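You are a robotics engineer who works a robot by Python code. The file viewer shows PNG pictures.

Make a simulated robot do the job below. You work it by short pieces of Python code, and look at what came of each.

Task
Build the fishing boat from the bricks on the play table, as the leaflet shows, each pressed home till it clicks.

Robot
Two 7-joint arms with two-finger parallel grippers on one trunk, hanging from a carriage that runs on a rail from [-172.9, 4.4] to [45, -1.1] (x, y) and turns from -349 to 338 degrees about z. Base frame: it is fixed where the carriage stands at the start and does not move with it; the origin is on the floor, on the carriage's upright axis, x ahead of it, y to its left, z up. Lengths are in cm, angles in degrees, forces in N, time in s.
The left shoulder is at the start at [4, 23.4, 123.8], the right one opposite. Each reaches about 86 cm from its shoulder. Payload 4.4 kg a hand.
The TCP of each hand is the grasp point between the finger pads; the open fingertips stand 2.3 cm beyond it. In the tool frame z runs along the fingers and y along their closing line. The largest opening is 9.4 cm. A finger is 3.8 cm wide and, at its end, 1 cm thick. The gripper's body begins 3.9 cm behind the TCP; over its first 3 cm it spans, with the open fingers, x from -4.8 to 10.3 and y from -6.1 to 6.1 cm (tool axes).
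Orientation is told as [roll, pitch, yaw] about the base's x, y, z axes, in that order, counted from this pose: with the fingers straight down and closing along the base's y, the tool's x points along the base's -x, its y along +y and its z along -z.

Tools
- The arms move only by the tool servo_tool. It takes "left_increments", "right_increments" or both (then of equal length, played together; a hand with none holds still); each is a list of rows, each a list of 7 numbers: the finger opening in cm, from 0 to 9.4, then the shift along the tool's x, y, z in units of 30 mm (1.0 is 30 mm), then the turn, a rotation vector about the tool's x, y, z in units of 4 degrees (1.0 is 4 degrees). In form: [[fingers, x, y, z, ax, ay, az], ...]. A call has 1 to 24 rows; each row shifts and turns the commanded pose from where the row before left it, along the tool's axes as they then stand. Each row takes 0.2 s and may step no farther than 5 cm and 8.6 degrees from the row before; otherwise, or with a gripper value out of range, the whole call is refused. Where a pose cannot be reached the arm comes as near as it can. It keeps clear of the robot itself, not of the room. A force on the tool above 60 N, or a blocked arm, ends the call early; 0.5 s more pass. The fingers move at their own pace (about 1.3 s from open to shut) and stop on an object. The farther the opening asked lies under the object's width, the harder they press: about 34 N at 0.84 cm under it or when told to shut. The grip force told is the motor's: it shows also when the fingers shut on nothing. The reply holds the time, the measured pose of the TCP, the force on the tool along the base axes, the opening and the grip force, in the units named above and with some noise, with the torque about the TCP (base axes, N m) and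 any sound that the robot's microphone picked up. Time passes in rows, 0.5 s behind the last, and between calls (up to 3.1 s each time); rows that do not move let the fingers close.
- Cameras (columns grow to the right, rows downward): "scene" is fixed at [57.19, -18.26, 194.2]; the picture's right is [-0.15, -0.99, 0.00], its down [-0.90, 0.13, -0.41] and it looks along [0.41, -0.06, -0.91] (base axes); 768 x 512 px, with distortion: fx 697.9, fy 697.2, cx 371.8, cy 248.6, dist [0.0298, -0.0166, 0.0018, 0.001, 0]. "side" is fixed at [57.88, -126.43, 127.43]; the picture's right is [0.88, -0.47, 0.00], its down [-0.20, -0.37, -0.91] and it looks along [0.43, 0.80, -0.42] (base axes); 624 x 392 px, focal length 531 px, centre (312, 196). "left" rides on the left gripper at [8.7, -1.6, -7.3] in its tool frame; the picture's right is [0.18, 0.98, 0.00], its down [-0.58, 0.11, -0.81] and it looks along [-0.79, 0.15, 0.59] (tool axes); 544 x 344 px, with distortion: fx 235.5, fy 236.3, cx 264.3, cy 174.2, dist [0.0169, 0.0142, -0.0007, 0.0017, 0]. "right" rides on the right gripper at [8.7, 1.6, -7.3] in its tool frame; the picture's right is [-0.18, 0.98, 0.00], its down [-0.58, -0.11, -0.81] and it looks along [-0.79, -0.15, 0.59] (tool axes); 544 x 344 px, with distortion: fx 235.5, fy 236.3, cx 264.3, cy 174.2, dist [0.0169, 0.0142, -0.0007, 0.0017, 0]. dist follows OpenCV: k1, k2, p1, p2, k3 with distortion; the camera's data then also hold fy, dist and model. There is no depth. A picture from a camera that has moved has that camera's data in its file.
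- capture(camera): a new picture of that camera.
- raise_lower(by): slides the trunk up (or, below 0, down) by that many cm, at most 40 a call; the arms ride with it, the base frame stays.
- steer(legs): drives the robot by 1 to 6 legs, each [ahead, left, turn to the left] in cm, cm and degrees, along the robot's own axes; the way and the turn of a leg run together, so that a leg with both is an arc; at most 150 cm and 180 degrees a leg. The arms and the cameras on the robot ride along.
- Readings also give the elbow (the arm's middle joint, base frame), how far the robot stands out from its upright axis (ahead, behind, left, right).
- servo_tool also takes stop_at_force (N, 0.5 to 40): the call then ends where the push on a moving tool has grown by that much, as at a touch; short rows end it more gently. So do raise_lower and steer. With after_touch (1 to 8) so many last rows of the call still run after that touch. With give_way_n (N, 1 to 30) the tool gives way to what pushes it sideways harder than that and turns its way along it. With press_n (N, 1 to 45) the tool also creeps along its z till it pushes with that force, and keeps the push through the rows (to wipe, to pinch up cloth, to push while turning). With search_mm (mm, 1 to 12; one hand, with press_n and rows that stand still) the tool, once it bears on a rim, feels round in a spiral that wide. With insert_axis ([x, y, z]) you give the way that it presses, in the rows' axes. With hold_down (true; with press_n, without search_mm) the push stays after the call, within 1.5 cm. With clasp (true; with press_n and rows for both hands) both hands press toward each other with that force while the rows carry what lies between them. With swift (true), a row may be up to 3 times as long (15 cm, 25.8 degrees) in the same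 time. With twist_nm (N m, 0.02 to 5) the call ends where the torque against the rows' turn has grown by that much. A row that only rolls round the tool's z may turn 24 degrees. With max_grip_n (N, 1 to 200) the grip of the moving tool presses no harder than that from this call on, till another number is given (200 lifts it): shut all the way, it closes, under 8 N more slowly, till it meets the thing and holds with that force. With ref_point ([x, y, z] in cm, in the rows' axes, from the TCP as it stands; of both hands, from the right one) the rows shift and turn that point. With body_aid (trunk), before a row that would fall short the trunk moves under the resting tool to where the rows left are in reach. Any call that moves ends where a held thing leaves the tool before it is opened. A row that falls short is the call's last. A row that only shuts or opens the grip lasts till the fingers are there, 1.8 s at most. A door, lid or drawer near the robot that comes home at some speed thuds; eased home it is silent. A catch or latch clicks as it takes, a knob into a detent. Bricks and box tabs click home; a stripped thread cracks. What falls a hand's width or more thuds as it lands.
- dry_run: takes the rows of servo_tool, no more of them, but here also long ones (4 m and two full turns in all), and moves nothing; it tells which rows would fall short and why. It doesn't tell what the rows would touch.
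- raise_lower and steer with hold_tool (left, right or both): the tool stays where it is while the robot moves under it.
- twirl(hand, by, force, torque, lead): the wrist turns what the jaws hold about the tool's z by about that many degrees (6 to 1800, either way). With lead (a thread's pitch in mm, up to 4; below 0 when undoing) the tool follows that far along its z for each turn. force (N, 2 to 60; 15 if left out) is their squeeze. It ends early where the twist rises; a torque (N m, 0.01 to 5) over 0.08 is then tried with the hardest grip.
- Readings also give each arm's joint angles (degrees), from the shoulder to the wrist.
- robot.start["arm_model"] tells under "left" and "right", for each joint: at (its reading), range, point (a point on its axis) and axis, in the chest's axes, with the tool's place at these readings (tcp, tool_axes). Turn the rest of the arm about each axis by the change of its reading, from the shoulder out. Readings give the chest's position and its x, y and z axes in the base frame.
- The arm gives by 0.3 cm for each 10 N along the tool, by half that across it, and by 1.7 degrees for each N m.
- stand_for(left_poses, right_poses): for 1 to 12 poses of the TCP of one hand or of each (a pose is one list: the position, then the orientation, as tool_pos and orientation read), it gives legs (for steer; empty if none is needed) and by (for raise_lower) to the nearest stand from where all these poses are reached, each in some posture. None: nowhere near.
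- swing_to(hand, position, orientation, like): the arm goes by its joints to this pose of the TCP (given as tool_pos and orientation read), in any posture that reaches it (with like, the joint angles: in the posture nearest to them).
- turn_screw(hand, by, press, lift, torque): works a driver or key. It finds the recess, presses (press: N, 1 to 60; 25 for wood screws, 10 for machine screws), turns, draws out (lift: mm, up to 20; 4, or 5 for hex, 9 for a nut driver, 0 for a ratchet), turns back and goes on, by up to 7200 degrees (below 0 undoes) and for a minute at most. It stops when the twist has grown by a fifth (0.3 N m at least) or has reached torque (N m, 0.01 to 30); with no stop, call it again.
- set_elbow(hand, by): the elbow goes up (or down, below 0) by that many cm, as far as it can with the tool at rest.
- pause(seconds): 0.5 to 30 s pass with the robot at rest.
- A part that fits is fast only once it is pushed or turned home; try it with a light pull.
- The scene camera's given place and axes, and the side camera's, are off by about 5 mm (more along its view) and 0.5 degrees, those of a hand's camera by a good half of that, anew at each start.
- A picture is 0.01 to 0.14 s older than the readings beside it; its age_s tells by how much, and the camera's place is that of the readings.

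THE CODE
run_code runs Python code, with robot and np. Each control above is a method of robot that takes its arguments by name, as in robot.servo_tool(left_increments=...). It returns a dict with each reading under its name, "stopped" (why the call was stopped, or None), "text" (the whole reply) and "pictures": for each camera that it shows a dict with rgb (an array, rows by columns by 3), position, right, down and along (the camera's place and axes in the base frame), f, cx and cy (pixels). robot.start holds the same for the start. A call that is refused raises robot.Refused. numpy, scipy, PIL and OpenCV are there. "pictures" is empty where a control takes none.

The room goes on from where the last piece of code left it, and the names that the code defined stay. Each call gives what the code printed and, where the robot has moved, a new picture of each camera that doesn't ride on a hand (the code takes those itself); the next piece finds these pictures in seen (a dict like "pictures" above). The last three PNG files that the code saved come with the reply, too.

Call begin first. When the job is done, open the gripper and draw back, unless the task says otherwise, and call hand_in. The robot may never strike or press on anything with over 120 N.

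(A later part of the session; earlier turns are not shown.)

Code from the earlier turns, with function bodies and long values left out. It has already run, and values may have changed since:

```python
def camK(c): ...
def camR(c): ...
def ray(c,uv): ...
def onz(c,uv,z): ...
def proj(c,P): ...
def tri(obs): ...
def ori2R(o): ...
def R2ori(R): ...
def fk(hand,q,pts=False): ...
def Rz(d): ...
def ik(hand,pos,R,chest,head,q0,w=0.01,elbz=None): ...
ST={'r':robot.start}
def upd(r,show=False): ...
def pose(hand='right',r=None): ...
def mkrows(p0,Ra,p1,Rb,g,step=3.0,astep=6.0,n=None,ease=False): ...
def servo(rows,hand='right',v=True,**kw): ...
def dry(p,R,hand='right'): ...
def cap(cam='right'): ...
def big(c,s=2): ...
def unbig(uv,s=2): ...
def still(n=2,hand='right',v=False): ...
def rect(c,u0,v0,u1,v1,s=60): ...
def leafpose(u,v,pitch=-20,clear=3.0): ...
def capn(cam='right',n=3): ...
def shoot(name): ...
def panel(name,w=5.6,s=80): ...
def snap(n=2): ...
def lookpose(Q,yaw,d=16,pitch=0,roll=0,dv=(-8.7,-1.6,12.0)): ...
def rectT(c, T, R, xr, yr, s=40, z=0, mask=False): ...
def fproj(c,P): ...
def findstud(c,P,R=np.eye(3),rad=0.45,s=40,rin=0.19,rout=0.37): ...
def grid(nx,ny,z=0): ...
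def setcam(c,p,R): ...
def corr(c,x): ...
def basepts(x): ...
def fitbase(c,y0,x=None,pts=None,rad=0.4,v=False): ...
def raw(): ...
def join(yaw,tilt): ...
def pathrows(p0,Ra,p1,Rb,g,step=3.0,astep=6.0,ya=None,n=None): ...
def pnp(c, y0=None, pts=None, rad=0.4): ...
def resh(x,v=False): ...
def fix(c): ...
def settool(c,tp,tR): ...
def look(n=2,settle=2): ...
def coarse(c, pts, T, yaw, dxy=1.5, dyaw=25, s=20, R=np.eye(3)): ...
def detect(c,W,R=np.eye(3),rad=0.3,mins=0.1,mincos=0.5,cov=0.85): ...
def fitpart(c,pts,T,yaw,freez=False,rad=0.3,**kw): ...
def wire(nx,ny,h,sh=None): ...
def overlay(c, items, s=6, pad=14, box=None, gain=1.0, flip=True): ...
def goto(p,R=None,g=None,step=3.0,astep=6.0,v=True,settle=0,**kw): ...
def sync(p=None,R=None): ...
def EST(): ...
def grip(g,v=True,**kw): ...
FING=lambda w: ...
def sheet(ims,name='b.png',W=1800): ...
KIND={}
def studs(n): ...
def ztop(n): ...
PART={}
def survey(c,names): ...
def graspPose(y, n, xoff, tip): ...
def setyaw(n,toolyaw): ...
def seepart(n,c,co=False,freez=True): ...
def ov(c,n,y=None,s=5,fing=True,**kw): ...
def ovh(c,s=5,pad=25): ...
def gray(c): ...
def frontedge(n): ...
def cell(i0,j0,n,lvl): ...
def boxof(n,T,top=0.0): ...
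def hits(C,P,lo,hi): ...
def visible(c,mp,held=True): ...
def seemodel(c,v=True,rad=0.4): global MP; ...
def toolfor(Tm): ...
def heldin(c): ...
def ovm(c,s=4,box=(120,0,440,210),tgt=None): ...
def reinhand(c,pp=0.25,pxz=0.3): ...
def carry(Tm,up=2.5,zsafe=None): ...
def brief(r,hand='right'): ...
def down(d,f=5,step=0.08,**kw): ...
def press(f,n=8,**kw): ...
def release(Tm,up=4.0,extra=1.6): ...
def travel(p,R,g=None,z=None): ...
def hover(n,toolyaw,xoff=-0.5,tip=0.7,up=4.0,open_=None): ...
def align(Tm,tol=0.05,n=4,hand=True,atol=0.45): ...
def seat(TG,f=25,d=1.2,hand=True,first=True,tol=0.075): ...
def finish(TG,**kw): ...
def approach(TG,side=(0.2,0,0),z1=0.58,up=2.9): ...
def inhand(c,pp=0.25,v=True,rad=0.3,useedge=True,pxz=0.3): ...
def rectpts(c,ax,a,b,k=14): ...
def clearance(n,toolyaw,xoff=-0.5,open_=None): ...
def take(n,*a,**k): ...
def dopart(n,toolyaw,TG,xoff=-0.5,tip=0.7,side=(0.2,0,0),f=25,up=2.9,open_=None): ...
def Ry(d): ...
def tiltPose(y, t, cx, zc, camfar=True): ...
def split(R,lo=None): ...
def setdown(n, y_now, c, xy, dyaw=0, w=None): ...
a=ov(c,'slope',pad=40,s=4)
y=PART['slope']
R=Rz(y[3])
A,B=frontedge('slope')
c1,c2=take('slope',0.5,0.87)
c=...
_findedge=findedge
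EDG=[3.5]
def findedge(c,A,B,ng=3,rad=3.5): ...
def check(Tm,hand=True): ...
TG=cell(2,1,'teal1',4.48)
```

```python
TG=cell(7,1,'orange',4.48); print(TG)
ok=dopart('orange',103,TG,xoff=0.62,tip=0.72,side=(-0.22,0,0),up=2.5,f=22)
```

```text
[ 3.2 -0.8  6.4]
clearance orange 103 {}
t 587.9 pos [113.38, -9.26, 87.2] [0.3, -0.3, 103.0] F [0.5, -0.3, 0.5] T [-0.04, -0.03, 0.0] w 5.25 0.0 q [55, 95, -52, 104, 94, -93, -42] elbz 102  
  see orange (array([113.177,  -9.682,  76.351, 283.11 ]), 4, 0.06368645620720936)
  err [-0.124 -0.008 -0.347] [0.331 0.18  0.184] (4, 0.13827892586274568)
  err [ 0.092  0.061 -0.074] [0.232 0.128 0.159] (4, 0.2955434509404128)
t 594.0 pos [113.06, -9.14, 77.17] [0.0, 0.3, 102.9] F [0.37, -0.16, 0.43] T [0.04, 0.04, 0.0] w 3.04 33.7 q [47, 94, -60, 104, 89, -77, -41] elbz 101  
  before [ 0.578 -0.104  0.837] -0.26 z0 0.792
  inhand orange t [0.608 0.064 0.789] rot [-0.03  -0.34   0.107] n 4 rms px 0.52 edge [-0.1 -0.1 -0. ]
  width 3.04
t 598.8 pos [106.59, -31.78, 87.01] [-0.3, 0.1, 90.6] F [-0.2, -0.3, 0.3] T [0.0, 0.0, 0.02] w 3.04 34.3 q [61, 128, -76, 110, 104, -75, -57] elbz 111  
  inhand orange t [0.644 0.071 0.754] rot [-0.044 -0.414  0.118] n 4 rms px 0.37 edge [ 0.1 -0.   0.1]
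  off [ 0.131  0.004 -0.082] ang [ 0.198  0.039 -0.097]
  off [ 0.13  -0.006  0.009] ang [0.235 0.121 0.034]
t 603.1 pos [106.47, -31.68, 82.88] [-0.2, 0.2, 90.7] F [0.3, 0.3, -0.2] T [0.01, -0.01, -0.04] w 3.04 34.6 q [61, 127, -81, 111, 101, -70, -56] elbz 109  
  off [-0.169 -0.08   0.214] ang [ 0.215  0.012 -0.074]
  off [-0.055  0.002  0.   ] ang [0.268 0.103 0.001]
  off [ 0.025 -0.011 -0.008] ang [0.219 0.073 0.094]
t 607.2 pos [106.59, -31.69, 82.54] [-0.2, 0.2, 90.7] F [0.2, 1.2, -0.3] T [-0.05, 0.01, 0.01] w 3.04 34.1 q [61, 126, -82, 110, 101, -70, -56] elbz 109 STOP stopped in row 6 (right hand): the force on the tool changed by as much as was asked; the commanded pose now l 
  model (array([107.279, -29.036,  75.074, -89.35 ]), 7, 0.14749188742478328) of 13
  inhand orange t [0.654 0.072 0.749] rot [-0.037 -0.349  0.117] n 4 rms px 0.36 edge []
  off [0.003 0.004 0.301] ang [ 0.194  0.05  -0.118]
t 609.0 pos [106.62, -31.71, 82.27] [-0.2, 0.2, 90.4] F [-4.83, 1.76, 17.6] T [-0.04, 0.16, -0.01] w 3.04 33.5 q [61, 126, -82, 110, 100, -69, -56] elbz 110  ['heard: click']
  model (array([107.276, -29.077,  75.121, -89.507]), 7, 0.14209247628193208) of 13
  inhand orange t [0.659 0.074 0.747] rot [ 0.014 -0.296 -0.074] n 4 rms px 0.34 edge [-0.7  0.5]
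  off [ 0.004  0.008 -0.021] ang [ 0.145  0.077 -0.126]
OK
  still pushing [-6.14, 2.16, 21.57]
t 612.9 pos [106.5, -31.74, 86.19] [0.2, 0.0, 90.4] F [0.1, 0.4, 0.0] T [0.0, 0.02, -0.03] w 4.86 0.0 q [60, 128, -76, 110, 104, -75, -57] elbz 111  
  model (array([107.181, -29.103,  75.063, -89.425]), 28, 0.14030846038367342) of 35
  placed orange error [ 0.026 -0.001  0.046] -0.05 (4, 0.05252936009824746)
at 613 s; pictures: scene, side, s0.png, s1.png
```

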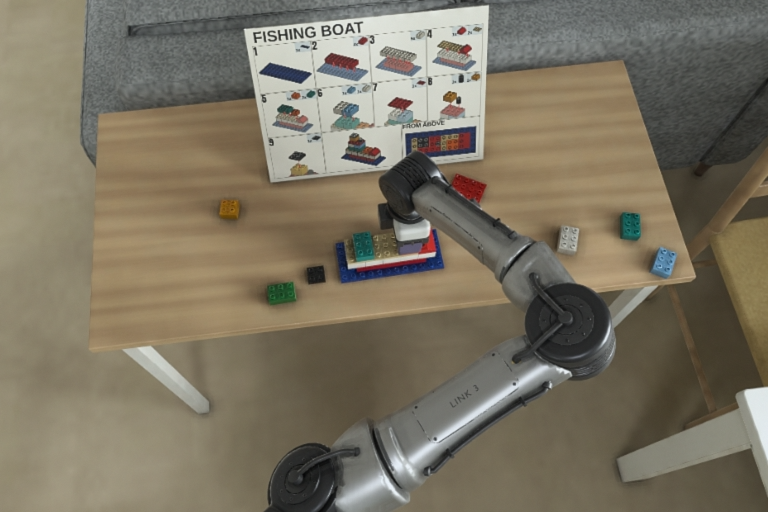

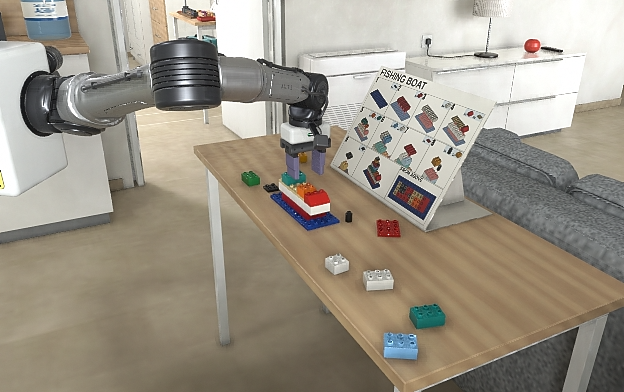

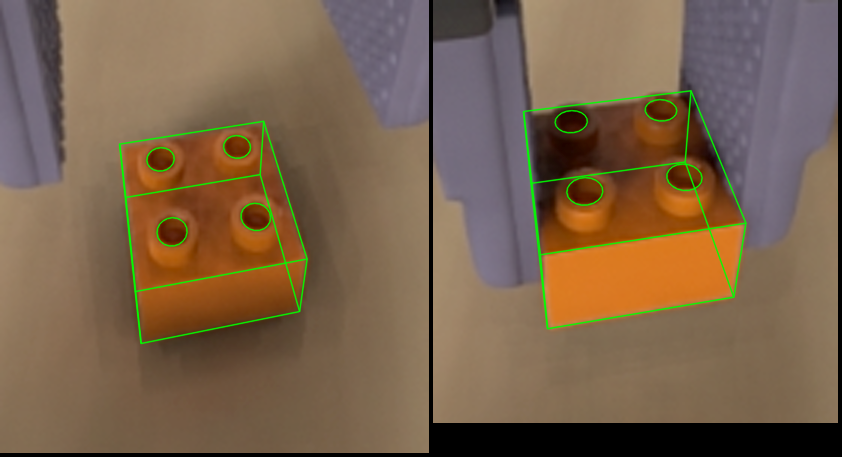

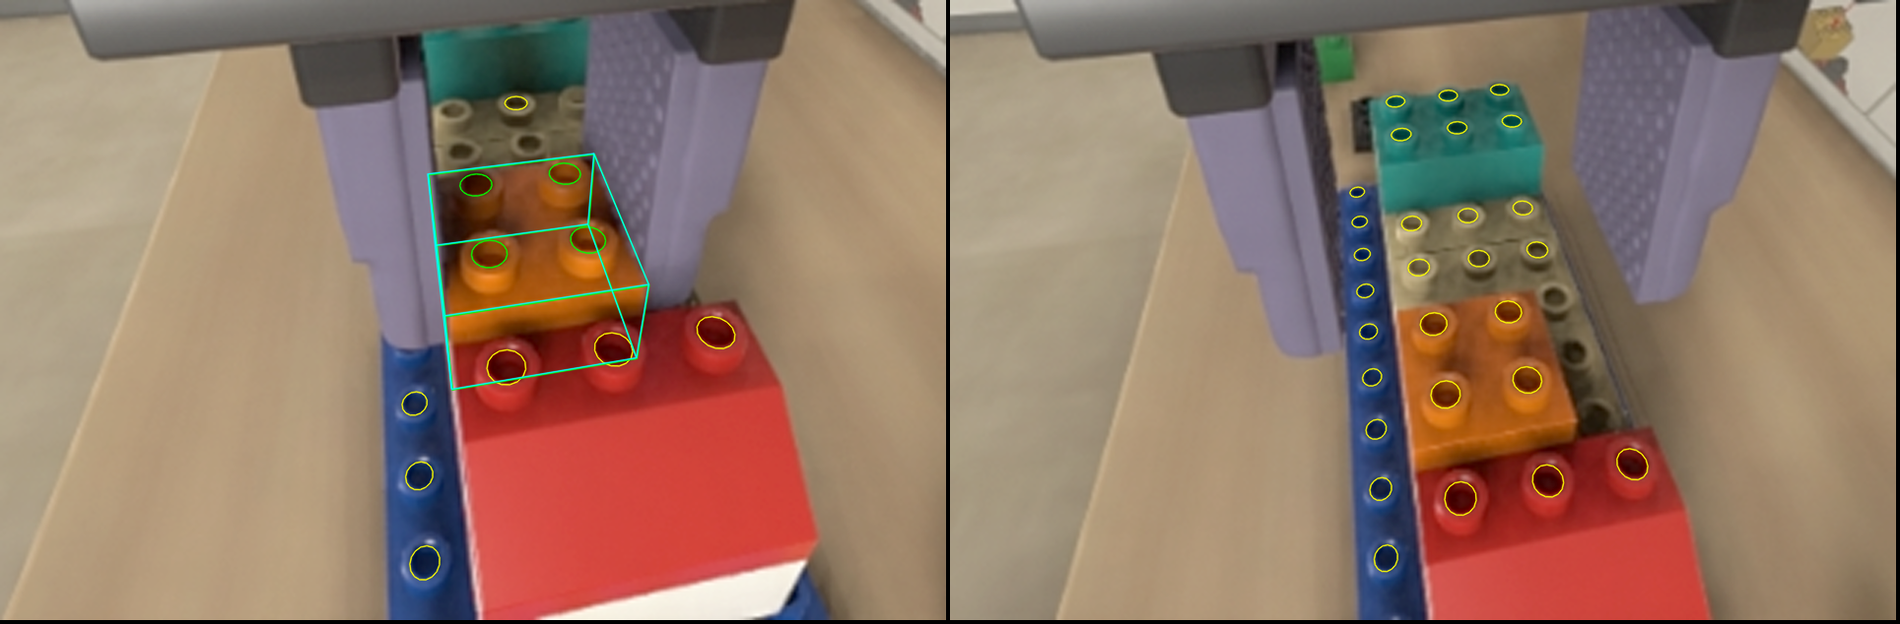

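```python
PART['teal2']=np.array([106.3,-74.4,76.3,-97.]); PART['blue']=np.array([98.3,-78.3,76.3,-115.])
ch=np.array(ST['r']['chest position']); print(ch)
for n in ('teal2','blue'):
  for cz in (ch[2],95):
    for t in (28,33,38):
        p,R=tiltPose(PART[n],t,-0.9,0.4)
        q,e,pts=ik('right',p,R,np.r_[ch[:2],cz],50.76,np.array([80,125,-105,30,100,-60,-130.]),elbz=cz+3)
        print(n,cz,t,np.round(q),round(e,2),np.round(pts[3]),np.round(pts[5]),round(np.linalg.norm(pts[5]-pts[1]),1))
goto([107,-33,88],[0,0,85],v=False)
goto([108,-55,87],[0,0,83],g=7.0)
r=upd(robot.raise_lower(by=-5,hold_tool='right')); brief(r); sync()
p,R=tiltPose(PART['teal2'],33,-0.9,0.4); d=dry(p+[0,0,6],R); print(d)
if 'every row' in d:
    goto(p+[0,0,6],R,step=2,astep=4); c=look(); sync(c['TP'],c['TR']); ims=[]
    for n in ('teal2','blue'):
        b=coarse(c,studs(n),PART[n][:3],PART[n][3],dxy=1.0,dyaw=20); print(b)
        if b[0]>0.6: PART[n]=np.r_[b[1],b[2]]; seepart(n,c)
    sheet([overlay(c,[(wire(*KIND[n]),PART[n][:3],Rz(PART[n][3]),(0,255,0)) for n in ('teal2','blue')],s=3,box=(0,0,544,230))],'s0.png')
```

```text
[44.7  -1.04 99.44]
teal2 99.44 28 [  72.  113. -129.   35.  114.  -55. -110.] 0.0 [ 85. -45. 101.] [107. -67.  92.] 68.6
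teal2 99.44 33 [  72.  115. -124.   42.  100.  -55. -100.] 0.0 [ 84. -45. 102.] [107. -65.  91.] 67.7
teal2 99.44 38 [  72.  117. -121.   47.   89.  -55.  -92.] 0.0 [ 83. -46. 102.] [108. -64.  90.] 66.8
teal2 95 28 [  74.  118. -111.   38.   95.  -64. -109.] 0.0 [ 83. -46.  98.] [107. -67.  92.] 68.2
teal2 95 33 [  75.  120. -108.   44.   85.  -64. -101.] 0.0 [ 81. -47.  98.] [107. -65.  91.] 67.2
teal2 95 38 [  76.  122. -108.   49.   76.  -65.  -95.] 0.0 [ 81. -47.  98.] [108. -64.  90.] 66.3
blue 99.44 28 [  77.  117. -138.   31.  119.  -60. -102.] 0.0 [ 82. -46. 101.] [102. -71.  92.] 69.1
blue 99.44 33 [  74.  118. -134.   37.  109.  -59.  -94.] 0.0 [ 82. -46. 102.] [102. -70.  91.] 68.4
blue 99.44 38 [  73.  118. -131.   41.   99.  -59.  -87.] 0.0 [ 82. -46. 102.] [103. -69.  90.] 67.8
blue 95 28 [  76.  122. -118.   34.  100.  -68. -100.] 0.0 [ 80. -47.  98.] [102. -71.  92.] 68.8
blue 95 33 [  76.  123. -115.   39.   90.  -69.  -94.] 0.0 [ 79. -47.  98.] [102. -70.  91.] 68.0
blue 95 38 [  76.  124. -114.   44.   82.  -70.  -88.] 0.0 [ 79. -48.  98.] [103. -69.  90.] 67.3
t 616.7 pos [108.14, -55.16, 87.0] [0.2, 0.2, 83.0] F [0.3, -0.4, 1.1] T [0.02, 0.02, -0.02] w 7.03 0.0 q [67, 130, -88, 72, 109, -80, -91] elbz 108  
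t 618.2 pos [108.12, -55.13, 87.03] [0.1, 0.3, 83.0] F [0.6, -0.4, 0.4] T [0.02, 0.03, 0.02] w 7.03 0.1 q [63, 131, -80, 71, 110, -86, -92] elbz 105  
every row is in reach
t 620.6 pos [106.33, -73.95, 83.53] [0.1, 32.5, 83.0] F [0.3, -0.2, 0.5] T [-0.02, -0.02, -0.03] w 7.03 0.1 q [65, 122, -99, 44, 90, -68, -105] elbz 101  
(np.float32(0.94582456), array([106.25, -74.55,  76.3 ]), np.float64(-105.0))
  see teal2 (array([ 106.246,  -74.535,   76.3  , -105.495]), 6, 0.06293215239607136)
(np.float32(0.97946626), array([ 98.15, -78.25,  76.3 ]), np.float64(-123.0))
  see blue (array([  98.186,  -78.265,   76.351, -123.211]), 5, 0.026877933925396374)
at 621 s; pictures: scene, side, s0.png
```

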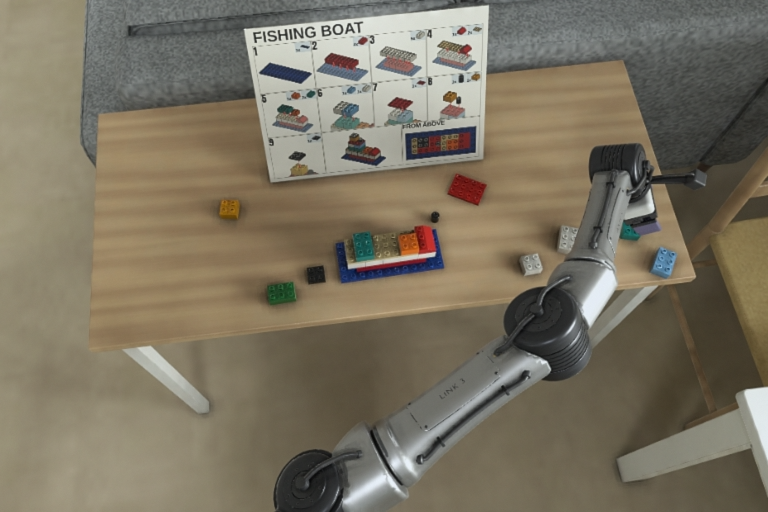

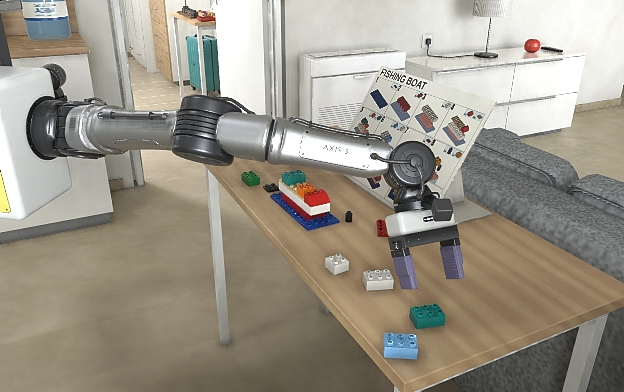

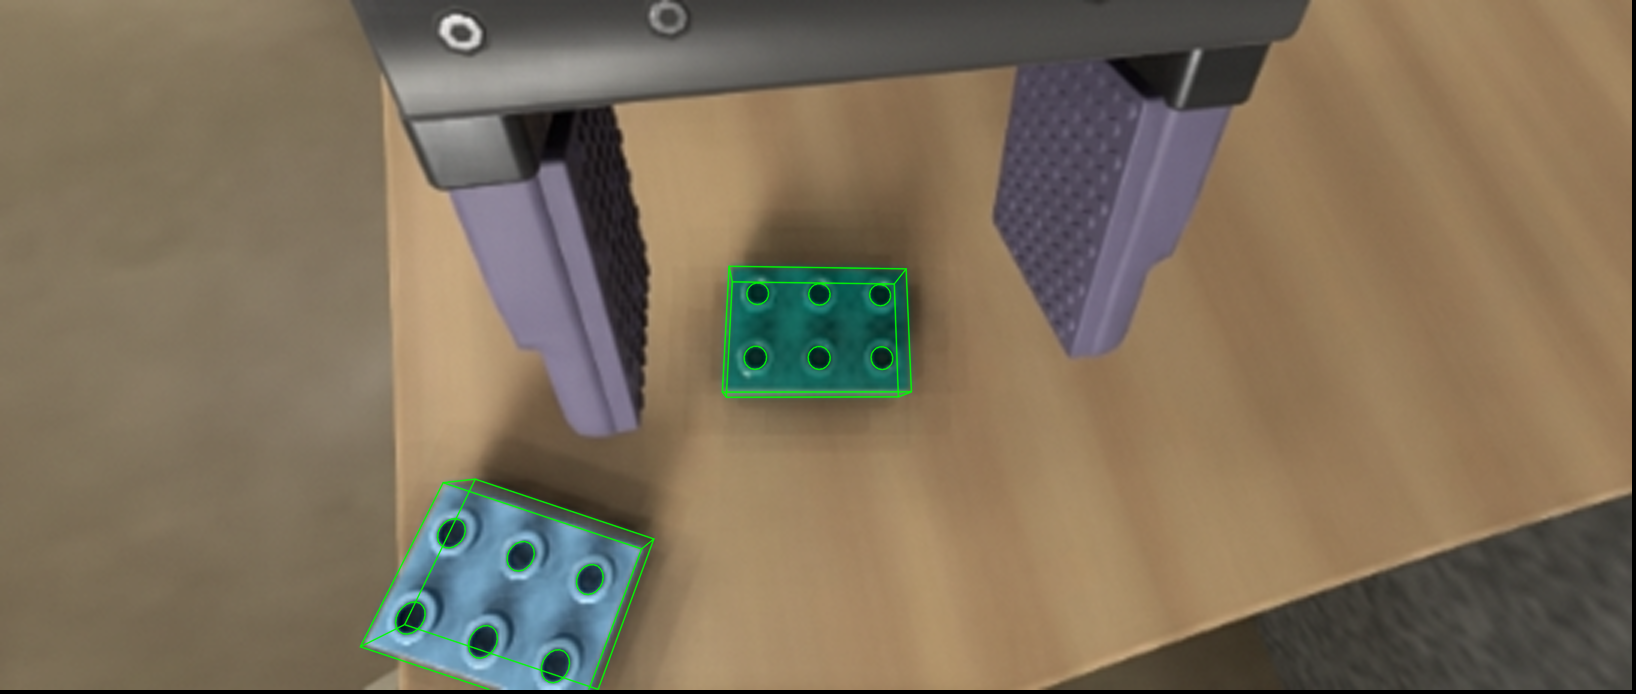

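```python
n='teal2'; p,R=tiltPose(PART[n],33,-0.9,0.4); d=dry(p,R); print(d)
assert 'every row' in d
goto(p+[0,0,3.5],R,step=1.5,astep=4,g=6.4,settle=1)
c=look(); sync(c['TP'],c['TR']); seepart(n,c); p,R=tiltPose(PART[n],33,-0.9,0.4)
r=goto(p,R,step=0.4,stop_at_force=4)
assert not r['stopped']
c=look(); sync(c['TP'],c['TR']); seepart(n,c); p,R=tiltPose(PART[n],33,-0.9,0.4); print(p-c['TP'])
r=grip(0,max_grip_n=18)
p0,Ra=EST(); goto(p0+[0,0,4],Ra,step=0.8)
c2=look(); sync(c2['TP'],c2['TR']); y=PART[n]+[0,0,4,0]; f=fitpart(c2,studs(n),y[:3],y[3],freez=True); print(f)
a=ov(c2,n,y=f[0] if f else y,pad=50,s=3)
assert f and abs(c2['w']-4.7)<0.15
c=setdown(n,f[0],c2,[114,-55.5])
sheet([a,ov(c,n,pad=50,s=3)],'s0.png')
```

```text
every row is in reach
t 622.0 pos [106.44, -74.04, 80.68] [-0.1, 32.9, 74.4] F [0.9, -0.2, 0.3] T [0.02, -0.02, 0.04] w 6.45 0.0 q [68, 118, -104, 38, 90, -70, -99] elbz 99  
  see teal2 (array([ 106.254,  -74.508,   76.369, -105.567]), 6, 0.05117856463026514)
t 624.8 pos [106.18, -74.09, 77.37] [-0.1, 32.9, 74.5] F [0.0, -0.1, 0.0] T [-0.01, 0.0, 0.0] w 6.45 0.1 q [74, 117, -110, 38, 89, -68, -97] elbz 97  
  see teal2 (array([ 106.237,  -74.522,   76.359, -105.528]), 6, 0.0549268265229402)
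[0.168 0.021 0.016]
t 627.2 pos [106.19, -74.09, 77.39] [0.0, 32.9, 74.5] F [-0.24, 0.09, 0.43] T [-0.01, -0.01, -0.02] w 4.71 15.7 q [74, 117, -110, 38, 89, -68, -97] elbz 97  
t 628.6 pos [106.27, -74.05, 81.26] [0.0, 32.9, 74.5] F [0.8, 0.6, 0.1] T [0.0, 0.03, 0.0] w 4.71 16.0 q [67, 118, -104, 38, 91, -70, -99] elbz 100  
(array([ 106.137,  -74.5  ,   80.167, -105.36 ]), 6, 0.11636214293657235)
t 632.5 pos [114.28, -55.12, 81.32] [-0.1, 32.9, 74.5] F [-0.5, -0.4, -1.0] T [0.02, -0.03, 0.0] w 4.71 16.0 q [52, 117, -83, 69, 84, -82, -68] elbz 104  
t 636.9 pos [114.13, -55.14, 77.32] [0.0, 33.0, 74.6] F [0.0, -0.7, 1.0] T [-0.02, -0.01, 0.0] w 4.71 16.2 q [53, 115, -89, 69, 85, -78, -65] elbz 103 STOP stopped in row 10 (right hand): the force on the tool changed by as much as was asked; the commanded pose now  
t 639.4 pos [114.28, -54.83, 82.14] [-0.1, 33.0, 74.5] F [-0.1, 0.6, 0.4] T [0.0, 0.0, 0.02] w 6.2 0.1 q [51, 118, -81, 69, 85, -83, -68] elbz 104  
  see teal2 (array([ 113.985,  -55.505,   76.269, -105.377]), 6, 0.06171275260617165)
at 640 s; pictures: scene, side, s0.png
```

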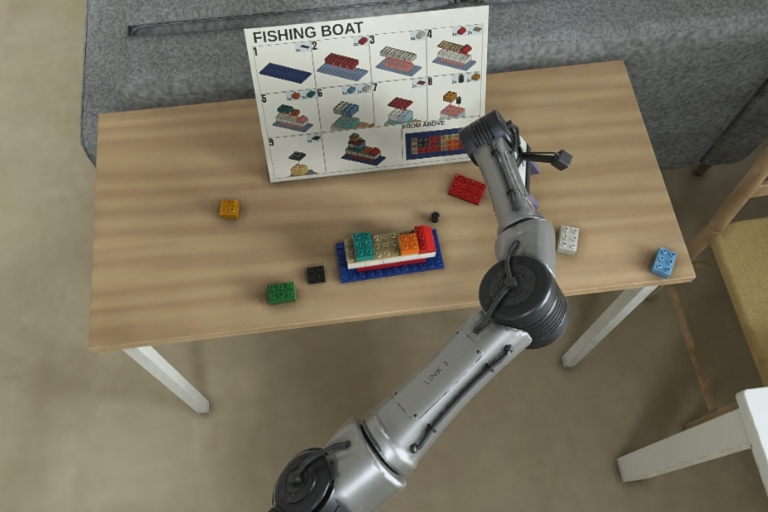

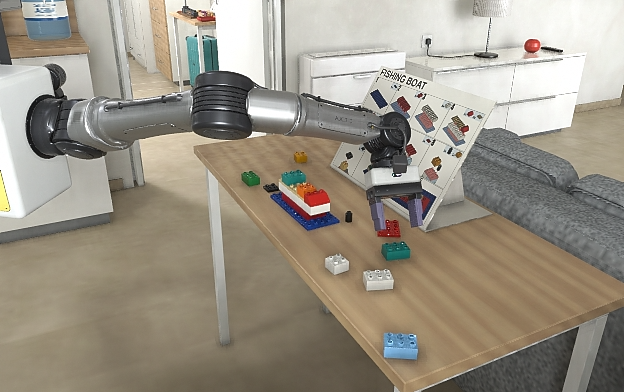

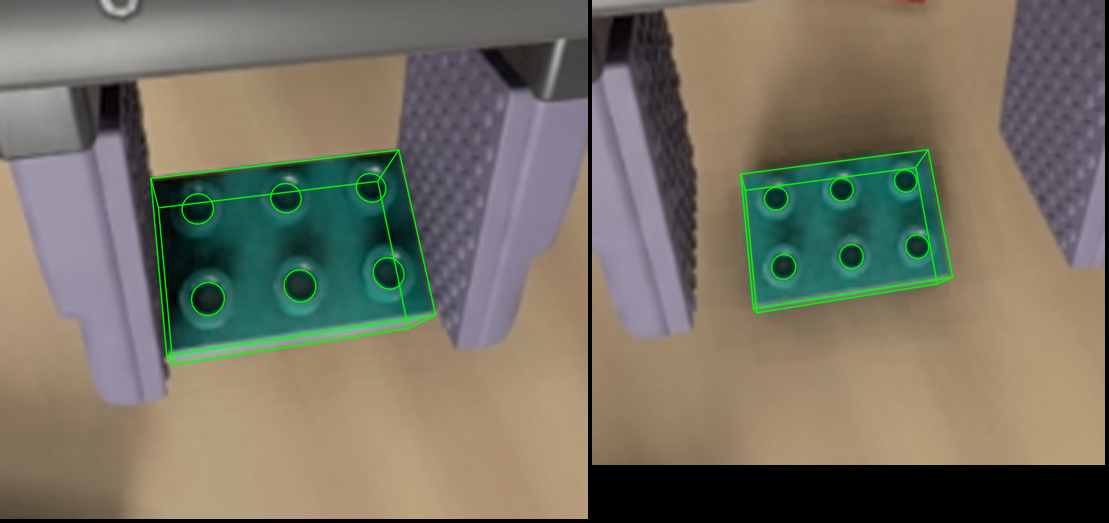

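```python
n='blue'
def bluepose():
    y=PART[n].copy(); y[3]+=90; return tiltPose(y,24,-1.0,0.45,camfar=False)
p,R=bluepose(); print(p,R2ori(R))
goto([104,-62,86],[0,0,0],g=5.2)
d=dry(p+[0,0,5],R); print(d); assert 'every row' in d
goto(p+[0,0,5],R,step=1.5,astep=4,settle=1)
c=look(); sync(c['TP'],c['TR']); seepart(n,c,co=True); a0=ov(c,n,pad=50,s=3); p,R=bluepose()
d=dry(p,R); print(d); assert 'every row' in d
r=goto(p,R,step=0.4,stop_at_force=4)
assert not r['stopped']
c=look(); sync(c['TP'],c['TR']); y0=PART[n].copy(); print(p-c['TP'])
r=grip(0,max_grip_n=18)
p0,Ra=EST(); goto(p0+[0,0,3.5],Ra,step=0.8)
c2=look(); sync(c2['TP'],c2['TR']); y=PART[n]+[0,0,3.5,0]; f=fitpart(c2,studs(n),y[:3],y[3],freez=True,mincos=0.2); print(f,c2['w'])
sheet([a0,ov(c2,n,y=y,pad=50,s=3)],'s0.png')
```

```text
[ 98.019 -78.155  77.324] [  0.    -24.    -33.211]
t 643.3 pos [103.94, -62.28, 86.01] [-0.2, -0.1, -0.1] F [-0.7, 0.2, 0.5] T [0.02, 0.06, 0.03] w 5.21 0.1 q [69, 134, -86, 63, 108, -86, -20] elbz 103  
every row is in reach
t 646.3 pos [97.83, -78.28, 82.44] [0.2, -24.1, -33.5] F [-1.0, 0.7, 0.0] T [-0.04, 0.02, 0.0] w 5.21 0.0 q [84, 137, -92, 43, 102, -66, -12] elbz 97  
  see blue (array([  98.154,  -78.288,   76.334, -123.379]), 6, 0.04395574452415154)
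every row is in reach
t 649.9 pos [97.88, -78.28, 77.36] [0.1, -24.1, -33.5] F [-0.3, 0.7, -1.2] T [0.0, 0.02, 0.0] w 5.21 0.1 q [88, 136, -99, 42, 104, -60, -12] elbz 95  
[-0.017  0.064 -0.021]
t 652.5 pos [98.0, -78.33, 77.48] [-0.1, -23.7, -33.2] F [-0.1, -0.09, 0.29] T [0.01, 0.02, 0.01] w 3.11 16.5 q [88, 136, -99, 41, 104, -61, -12] elbz 95  
t 653.9 pos [98.05, -78.27, 80.89] [-0.1, -23.6, -33.4] F [-0.6, -0.6, -0.7] T [-0.03, 0.02, 0.02] w 3.11 16.2 q [84, 136, -95, 42, 105, -64, -12] elbz 97  
(array([  98.068,  -78.177,   79.854, -122.829]), 6, 0.307184717685408) 3.11
at 654 s; pictures: scene, side, s0.png
```

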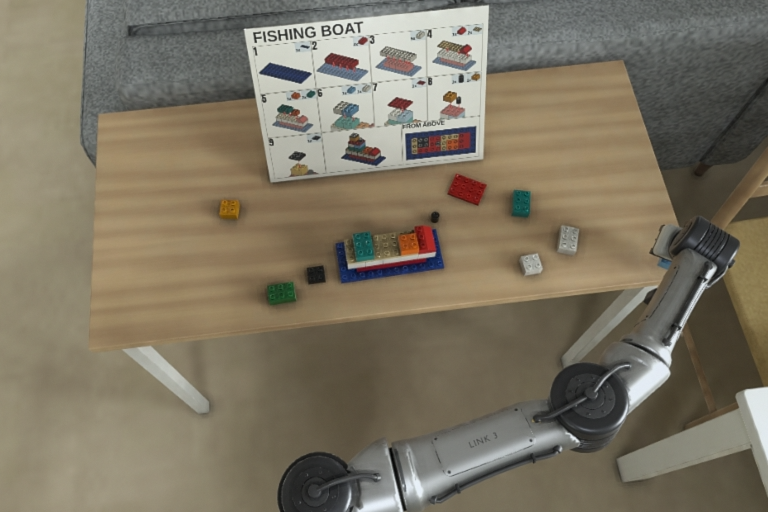

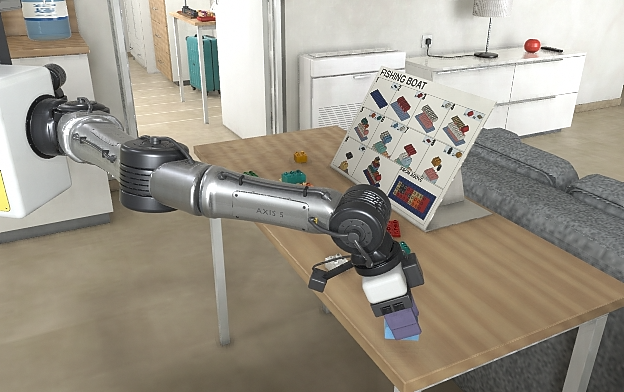

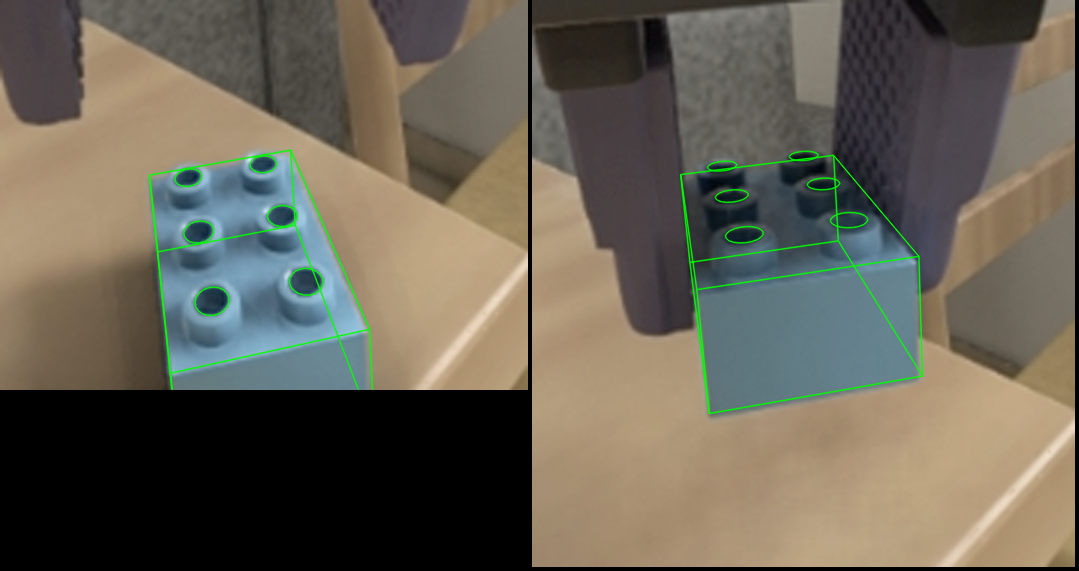

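```python
c=setdown('blue',y,c2,[101.3,-69.6]); a=ov(c,'blue',pad=50,s=3)
goto([104,-62,86],[0,0,10])
r=upd(robot.raise_lower(by=8,hold_tool='right')); brief(r); sync(); print(r['chest position'])
sheet([a],'s2.png')
TG=cell(4,1,'teal2',4.48)
ok=dopart('teal2',75,TG)
```

```text
t 656.4 pos [101.21, -69.55, 80.64] [-0.1, -23.6, -33.4] F [-0.2, 0.3, 0.3] T [-0.02, -0.02, -0.01] w 3.11 16.7 q [78, 142, -96, 69, 99, -58, 11] elbz 100  
t 660.3 pos [101.25, -69.61, 77.3] [-0.2, -23.6, -33.4] F [-0.2, 0.4, 0.4] T [-0.01, -0.02, -0.01] w 3.11 16.2 q [82, 142, -100, 68, 97, -55, 11] elbz 98 STOP stopped in row 7 (right hand): the force on the tool changed by as much as was asked; the commanded pose now l 
t 663.0 pos [101.37, -69.49, 82.51] [-0.1, -23.7, -33.4] F [0.1, 0.5, -0.1] T [0.02, 0.0, -0.01] w 6.18 0.1 q [77, 143, -94, 69, 99, -60, 11] elbz 101  
  see blue (array([ 101.426,  -69.637,   76.321, -123.299]), 6, 0.066517854436599)
t 665.7 pos [103.79, -62.29, 85.79] [0.0, 0.1, 10.4] F [-0.7, 0.6, 0.6] T [0.03, 0.01, -0.01] w 6.18 0.1 q [70, 134, -86, 63, 107, -87, -30] elbz 103  
t 667.6 pos [103.81, -62.27, 85.77] [-0.1, 0.0, 10.3] F [0.8, 0.0, 0.0] T [0.02, -0.03, 0.04] w 6.18 0.0 q [77, 132, -97, 65, 105, -79, -29] elbz 107  
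[44.88, -1.18, 102.78]
clearance teal2 75 {}
t 671.2 pos [113.88, -55.88, 86.83] [-0.1, 0.1, 74.4] F [-0.6, 0.2, 0.3] T [0.0, -0.02, -0.02] w 6.79 0.1 q [78, 118, -90, 56, 101, -84, -87] elbz 106  
  see teal2 (array([114.   , -55.466,  76.377, 254.817]), 6, 0.06771936963340341)
  err [ 0.169  0.104 -0.419] [ 0.048  0.098 -0.148] (6, 0.06186633184988389)
  err [-0.073  0.058 -0.09 ] [ 0.028  0.071 -0.116] (6, 0.27253176367965987)
t 677.5 pos [113.97, -55.97, 77.18] [-0.1, 0.0, 75.0] F [-0.02, 0.19, -0.12] T [0.02, 0.0, 0.02] w 4.63 33.8 q [89, 115, -111, 52, 104, -73, -89] elbz 102  
  before [-0.537  0.085  0.83 ] -0.01 z0 0.795
  inhand teal2 t [-0.529  0.049  0.776] rot [-0.034 -0.146  0.111] n 6 rms px 0.24 edge [-0.1 -0.1  0.1]
  width 4.63
t 682.8 pos [107.31, -28.28, 87.03] [-0.2, -0.2, 90.5] F [0.0, -0.3, -0.3] T [0.02, -0.01, 0.0] w 4.63 34.2 q [72, 123, -82, 112, 96, -80, -50] elbz 108  
  inhand teal2 t [-0.486  0.059  0.738] rot [-0.08  -0.022  0.089] n 6 rms px 0.22 edge [-0.1 -0.2 -0.2]
  off [-0.082 -0.049  0.056] ang [ 0.209  0.186 -0.171]
t 686.0 pos [107.36, -28.23, 83.0] [0.4, 0.2, 90.5] F [-0.6, 1.4, -0.4] T [0.03, 0.0, 0.02] w 4.63 33.9 q [74, 120, -90, 111, 93, -75, -50] elbz 108  
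  off [0.244 0.142 0.104] ang [-0.37  -0.1    0.051]
  off [0.079 0.013 0.104] ang [-0.347 -0.09   0.059]
  off [-0.038 -0.07  -0.011] ang [-0.393 -0.141  0.032]
  off [-0.037 -0.067 -0.009] ang [-0.389 -0.137  0.04 ]
t 691.1 pos [107.19, -27.89, 82.54] [0.4, 0.1, 90.5] F [0.0, 0.0, -1.9] T [0.01, 0.01, 0.03] w 4.63 34.2 q [73, 120, -90, 111, 93, -74, -49] elbz 108 STOP stopped in row 7 (right hand): the force on the tool changed by as much as was asked; the commanded pose now l 
  model (array([107.164, -29.069,  75.141, -89.441]), 4, 0.07694436678915578) of 12
  inhand teal2 t [-0.482  0.058  0.738] rot [-0.068  0.071  0.031] n 6 rms px 0.23 edge [-0.4 -0.2 -0.1]
  off [-0.036  0.03   0.262] ang [-0.395 -0.093 -0.057]
t 693.1 pos [107.28, -28.21, 82.19] [0.1, 0.1, 90.6] F [-4.91, 1.54, 19.8] T [0.06, 0.01, -0.01] w 4.63 34.0 q [73, 120, -91, 111, 93, -73, -49] elbz 108  ['heard: click']
  model (array([107.264, -29.195,  75.089, -89.474]), 7, 0.12396871972253196) of 15
  inhand teal2 t [-0.512  0.054  0.753] rot [-0.078 -0.1    0.113] n 6 rms px 0.17 edge []
  off [-0.05   0.022 -0.057] ang [-0.125  0.074  0.014]
OK
  still pushing [-5.37, 2.39, 23.01]
t 697.1 pos [107.26, -27.99, 85.94] [0.0, 0.2, 90.6] F [0.0, -0.2, 0.3] T [0.01, 0.01, 0.01] w 6.43 0.2 q [72, 122, -84, 112, 95, -78, -50] elbz 109  
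  model (array([107.228, -29.071,  75.076, -89.306]), 21, 0.17666616419403702) of 35
  placed teal2 error [-0.019  0.013 -0.022] -0.03 (6, 0.05312640264299356)
at 698 s; pictures: scene, side, s2.png, s0.png, s1.png
```

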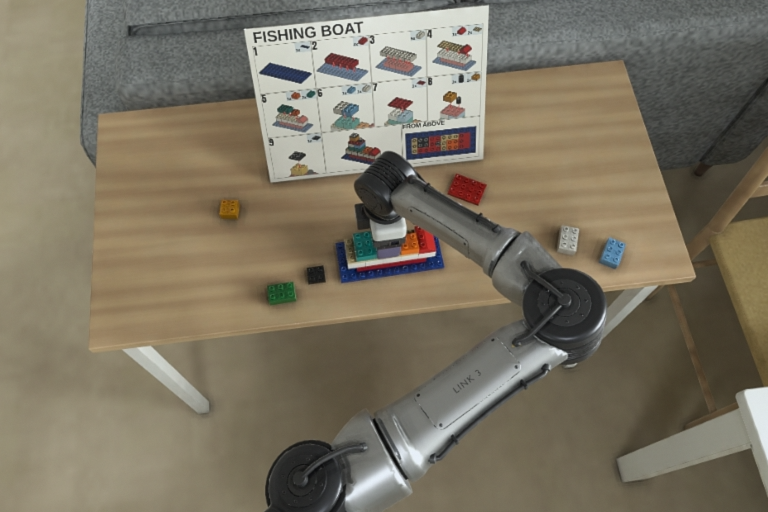

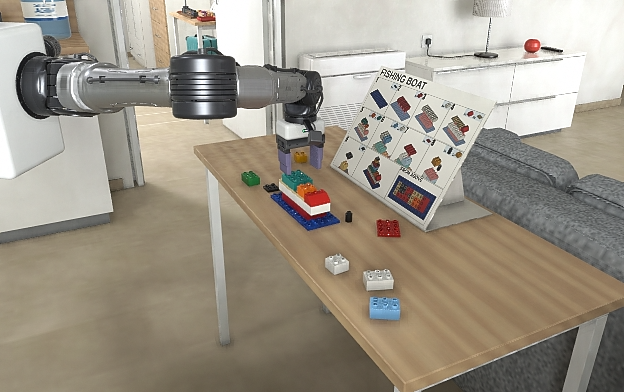

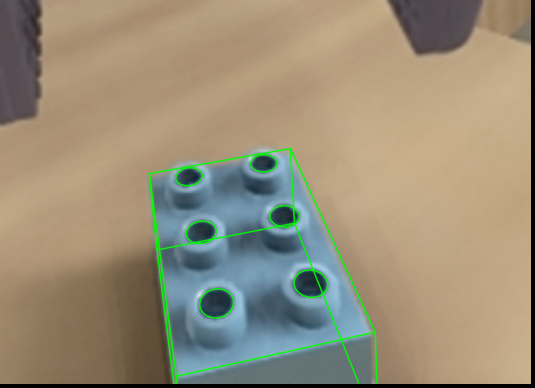

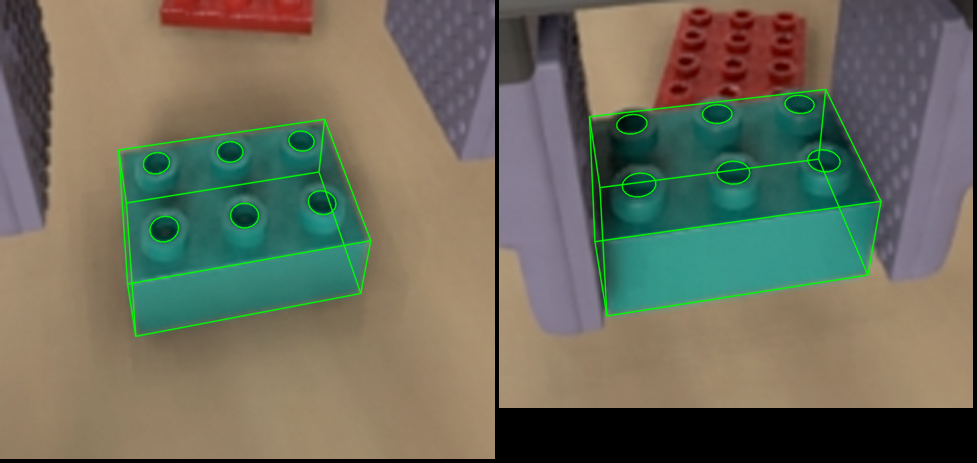

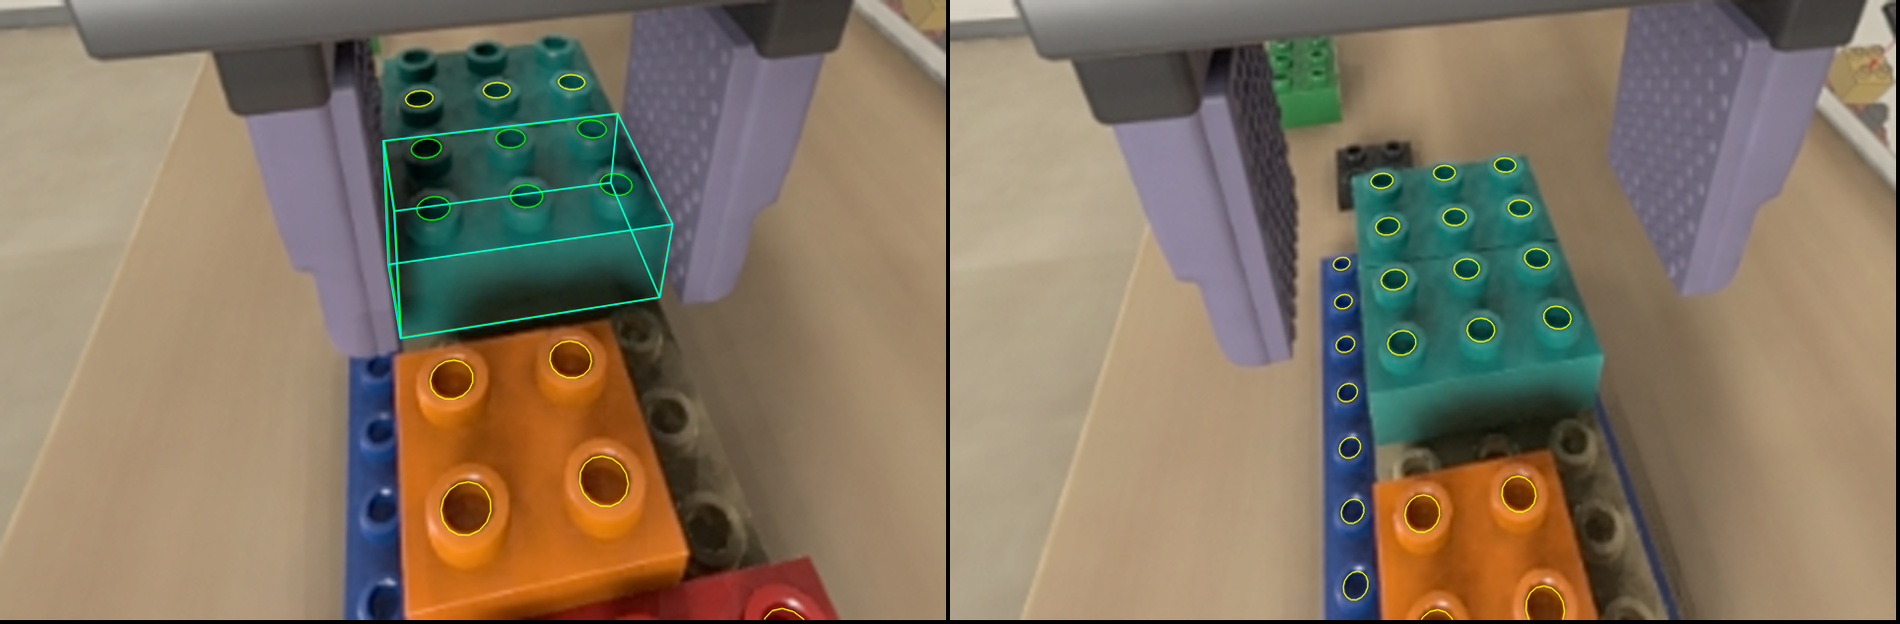

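```python
TG=cell(2,1,'white6',6.40)
ok=dopart('white6',68,TG,xoff=0.0,side=(0,0,0),up=1.8,open_=6.4)
```

```text
clearance white6 68 {'white22': 2.87}
t 701.3 pos [105.1, -62.46, 86.98] [0.3, -0.4, 68.2] F [-0.7, 0.9, 0.1] T [-0.02, 0.0, 0.02] w 6.43 0.0 q [80, 130, -95, 60, 103, -82, -88] elbz 107  
  see white6 (array([105.195, -62.37 ,  76.399, 248.58 ]), 6, 0.04532973248342927)
  err [ 0.116 -0.003 -0.352] [ 0.256  0.325 -0.132] (6, 0.09049939416841252)
  err [ 0.005 -0.013  0.032] [ 0.171  0.289 -0.09 ] (6, 0.1261343944558496)
t 707.5 pos [105.15, -62.32, 76.9] [-0.3, 0.1, 68.8] F [0.12, -0.04, -0.07] T [0.0, -0.01, -0.02] w 4.63 33.9 q [90, 128, -109, 59, 100, -74, -89] elbz 101  
  before [ 0.01  -0.006  0.708] -0.05 z0 0.594
  inhand white6 t [0.029 0.05  0.66 ] rot [-0.06  -0.336  0.056] n 6 rms px 0.26 edge [0.3 0.3 0.3]
  width 4.63
t 713.3 pos [107.49, -24.19, 86.97] [0.2, 0.1, 90.3] F [0.5, 0.4, -0.1] T [0.01, 0.03, -0.02] w 4.63 34.3 q [71, 118, -79, 114, 96, -81, -44] elbz 108  
  inhand white6 t [0.04  0.083 0.639] rot [-0.173 -0.375  0.136] n 6 rms px 0.63 edge [0.1 0.2 0.3]
  off [-0.104  0.001 -0.091] ang [-0.205  0.035 -0.323]
  off [0.039 0.062 0.134] ang [ 0.236 -0.071  0.268]
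t 716.8 pos [107.37, -24.18, 84.72] [0.3, 0.0, 91.0] F [-0.5, -1.0, -0.1] T [0.01, -0.02, -0.06] w 4.63 33.5 q [70, 118, -83, 114, 94, -77, -44] elbz 108  
  off [-0.092 -0.029  0.04 ] ang [-0.289  0.005  0.152]
  off [ 0.011 -0.042  0.044] ang [-0.289  0.076  0.171]
t 719.5 pos [107.4, -24.3, 84.46] [0.3, -0.1, 90.8] F [0.8, -0.5, 0.3] T [-0.03, 0.01, -0.02] w 4.63 34.0 q [70, 118, -83, 114, 94, -76, -44] elbz 108 STOP stopped in row 4 (right hand): the force on the tool changed by as much as was asked; the commanded pose now l 
  model (array([107.402, -28.962,  75.09 , -89.221]), 6, 0.060127785958797954) of 15
  inhand white6 t [0.036 0.086 0.644] rot [-0.167 -0.369  0.094] n 6 rms px 0.68 edge [0.1 0.1 0.2]
  off [ 0.152 -0.054  0.456] ang [-0.297  0.118  0.115]
  off [ 0.041 -0.042  0.06 ] ang [-0.351  0.06   0.19 ]
  off [ 0.042 -0.039  0.061] ang [-0.348  0.062  0.198]
  off [ 0.049  0.055 -0.056] ang [-0.315 -0.009  0.249]
t 724.0 pos [107.47, -24.43, 84.48] [0.3, 0.0, 90.8] F [-1.0, 0.5, 0.2] T [-0.01, 0.01, 0.01] w 4.63 33.6 q [70, 118, -83, 114, 94, -76, -44] elbz 108 STOP stopped in row 6 (right hand): the force on the tool changed by as much as was asked; the commanded pose now l 
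  model (array([107.45 , -29.143,  75.145, -89.181]), 6, 0.05613914046094654) of 15
  off [0.027 0.    0.328] ang [-0.297  0.022 -0.077]
t 725.7 pos [107.36, -24.41, 84.04] [-0.1, 0.0, 90.7] F [-5.84, 0.95, 19.2] T [-0.07, -0.01, -0.02] w 4.63 34.2 q [70, 118, -84, 114, 94, -75, -44] elbz 108  ['heard: click']
  model (array([107.383, -29.096,  75.066, -89.128]), 6, 0.0530474861116127) of 18
  inhand white6 t [0.024 0.085 0.649] rot [-0.181 -0.446  0.132] n 6 rms px 0.63 edge [0.2 0.2 0.3]
  off [ 0.023 -0.001  0.007] ang [-0.003  0.034 -0.102]
OK
  still pushing [-6.92, 1.16, 23.29]
t 729.5 pos [107.34, -24.34, 87.79] [-0.2, 0.0, 90.7] F [-0.5, 0.6, 0.1] T [0.0, -0.03, -0.01] w 6.47 0.1 q [69, 119, -77, 114, 97, -81, -45] elbz 109  
  model (array([107.509, -29.108,  75.082, -89.17 ]), 13, 0.09859048239191506) of 34
  placed white6 error [0.016 0.    0.02 ] -0.02 (6, 0.03859130734210548)
at 730 s; pictures: scene, side, s0.png, s1.png
```

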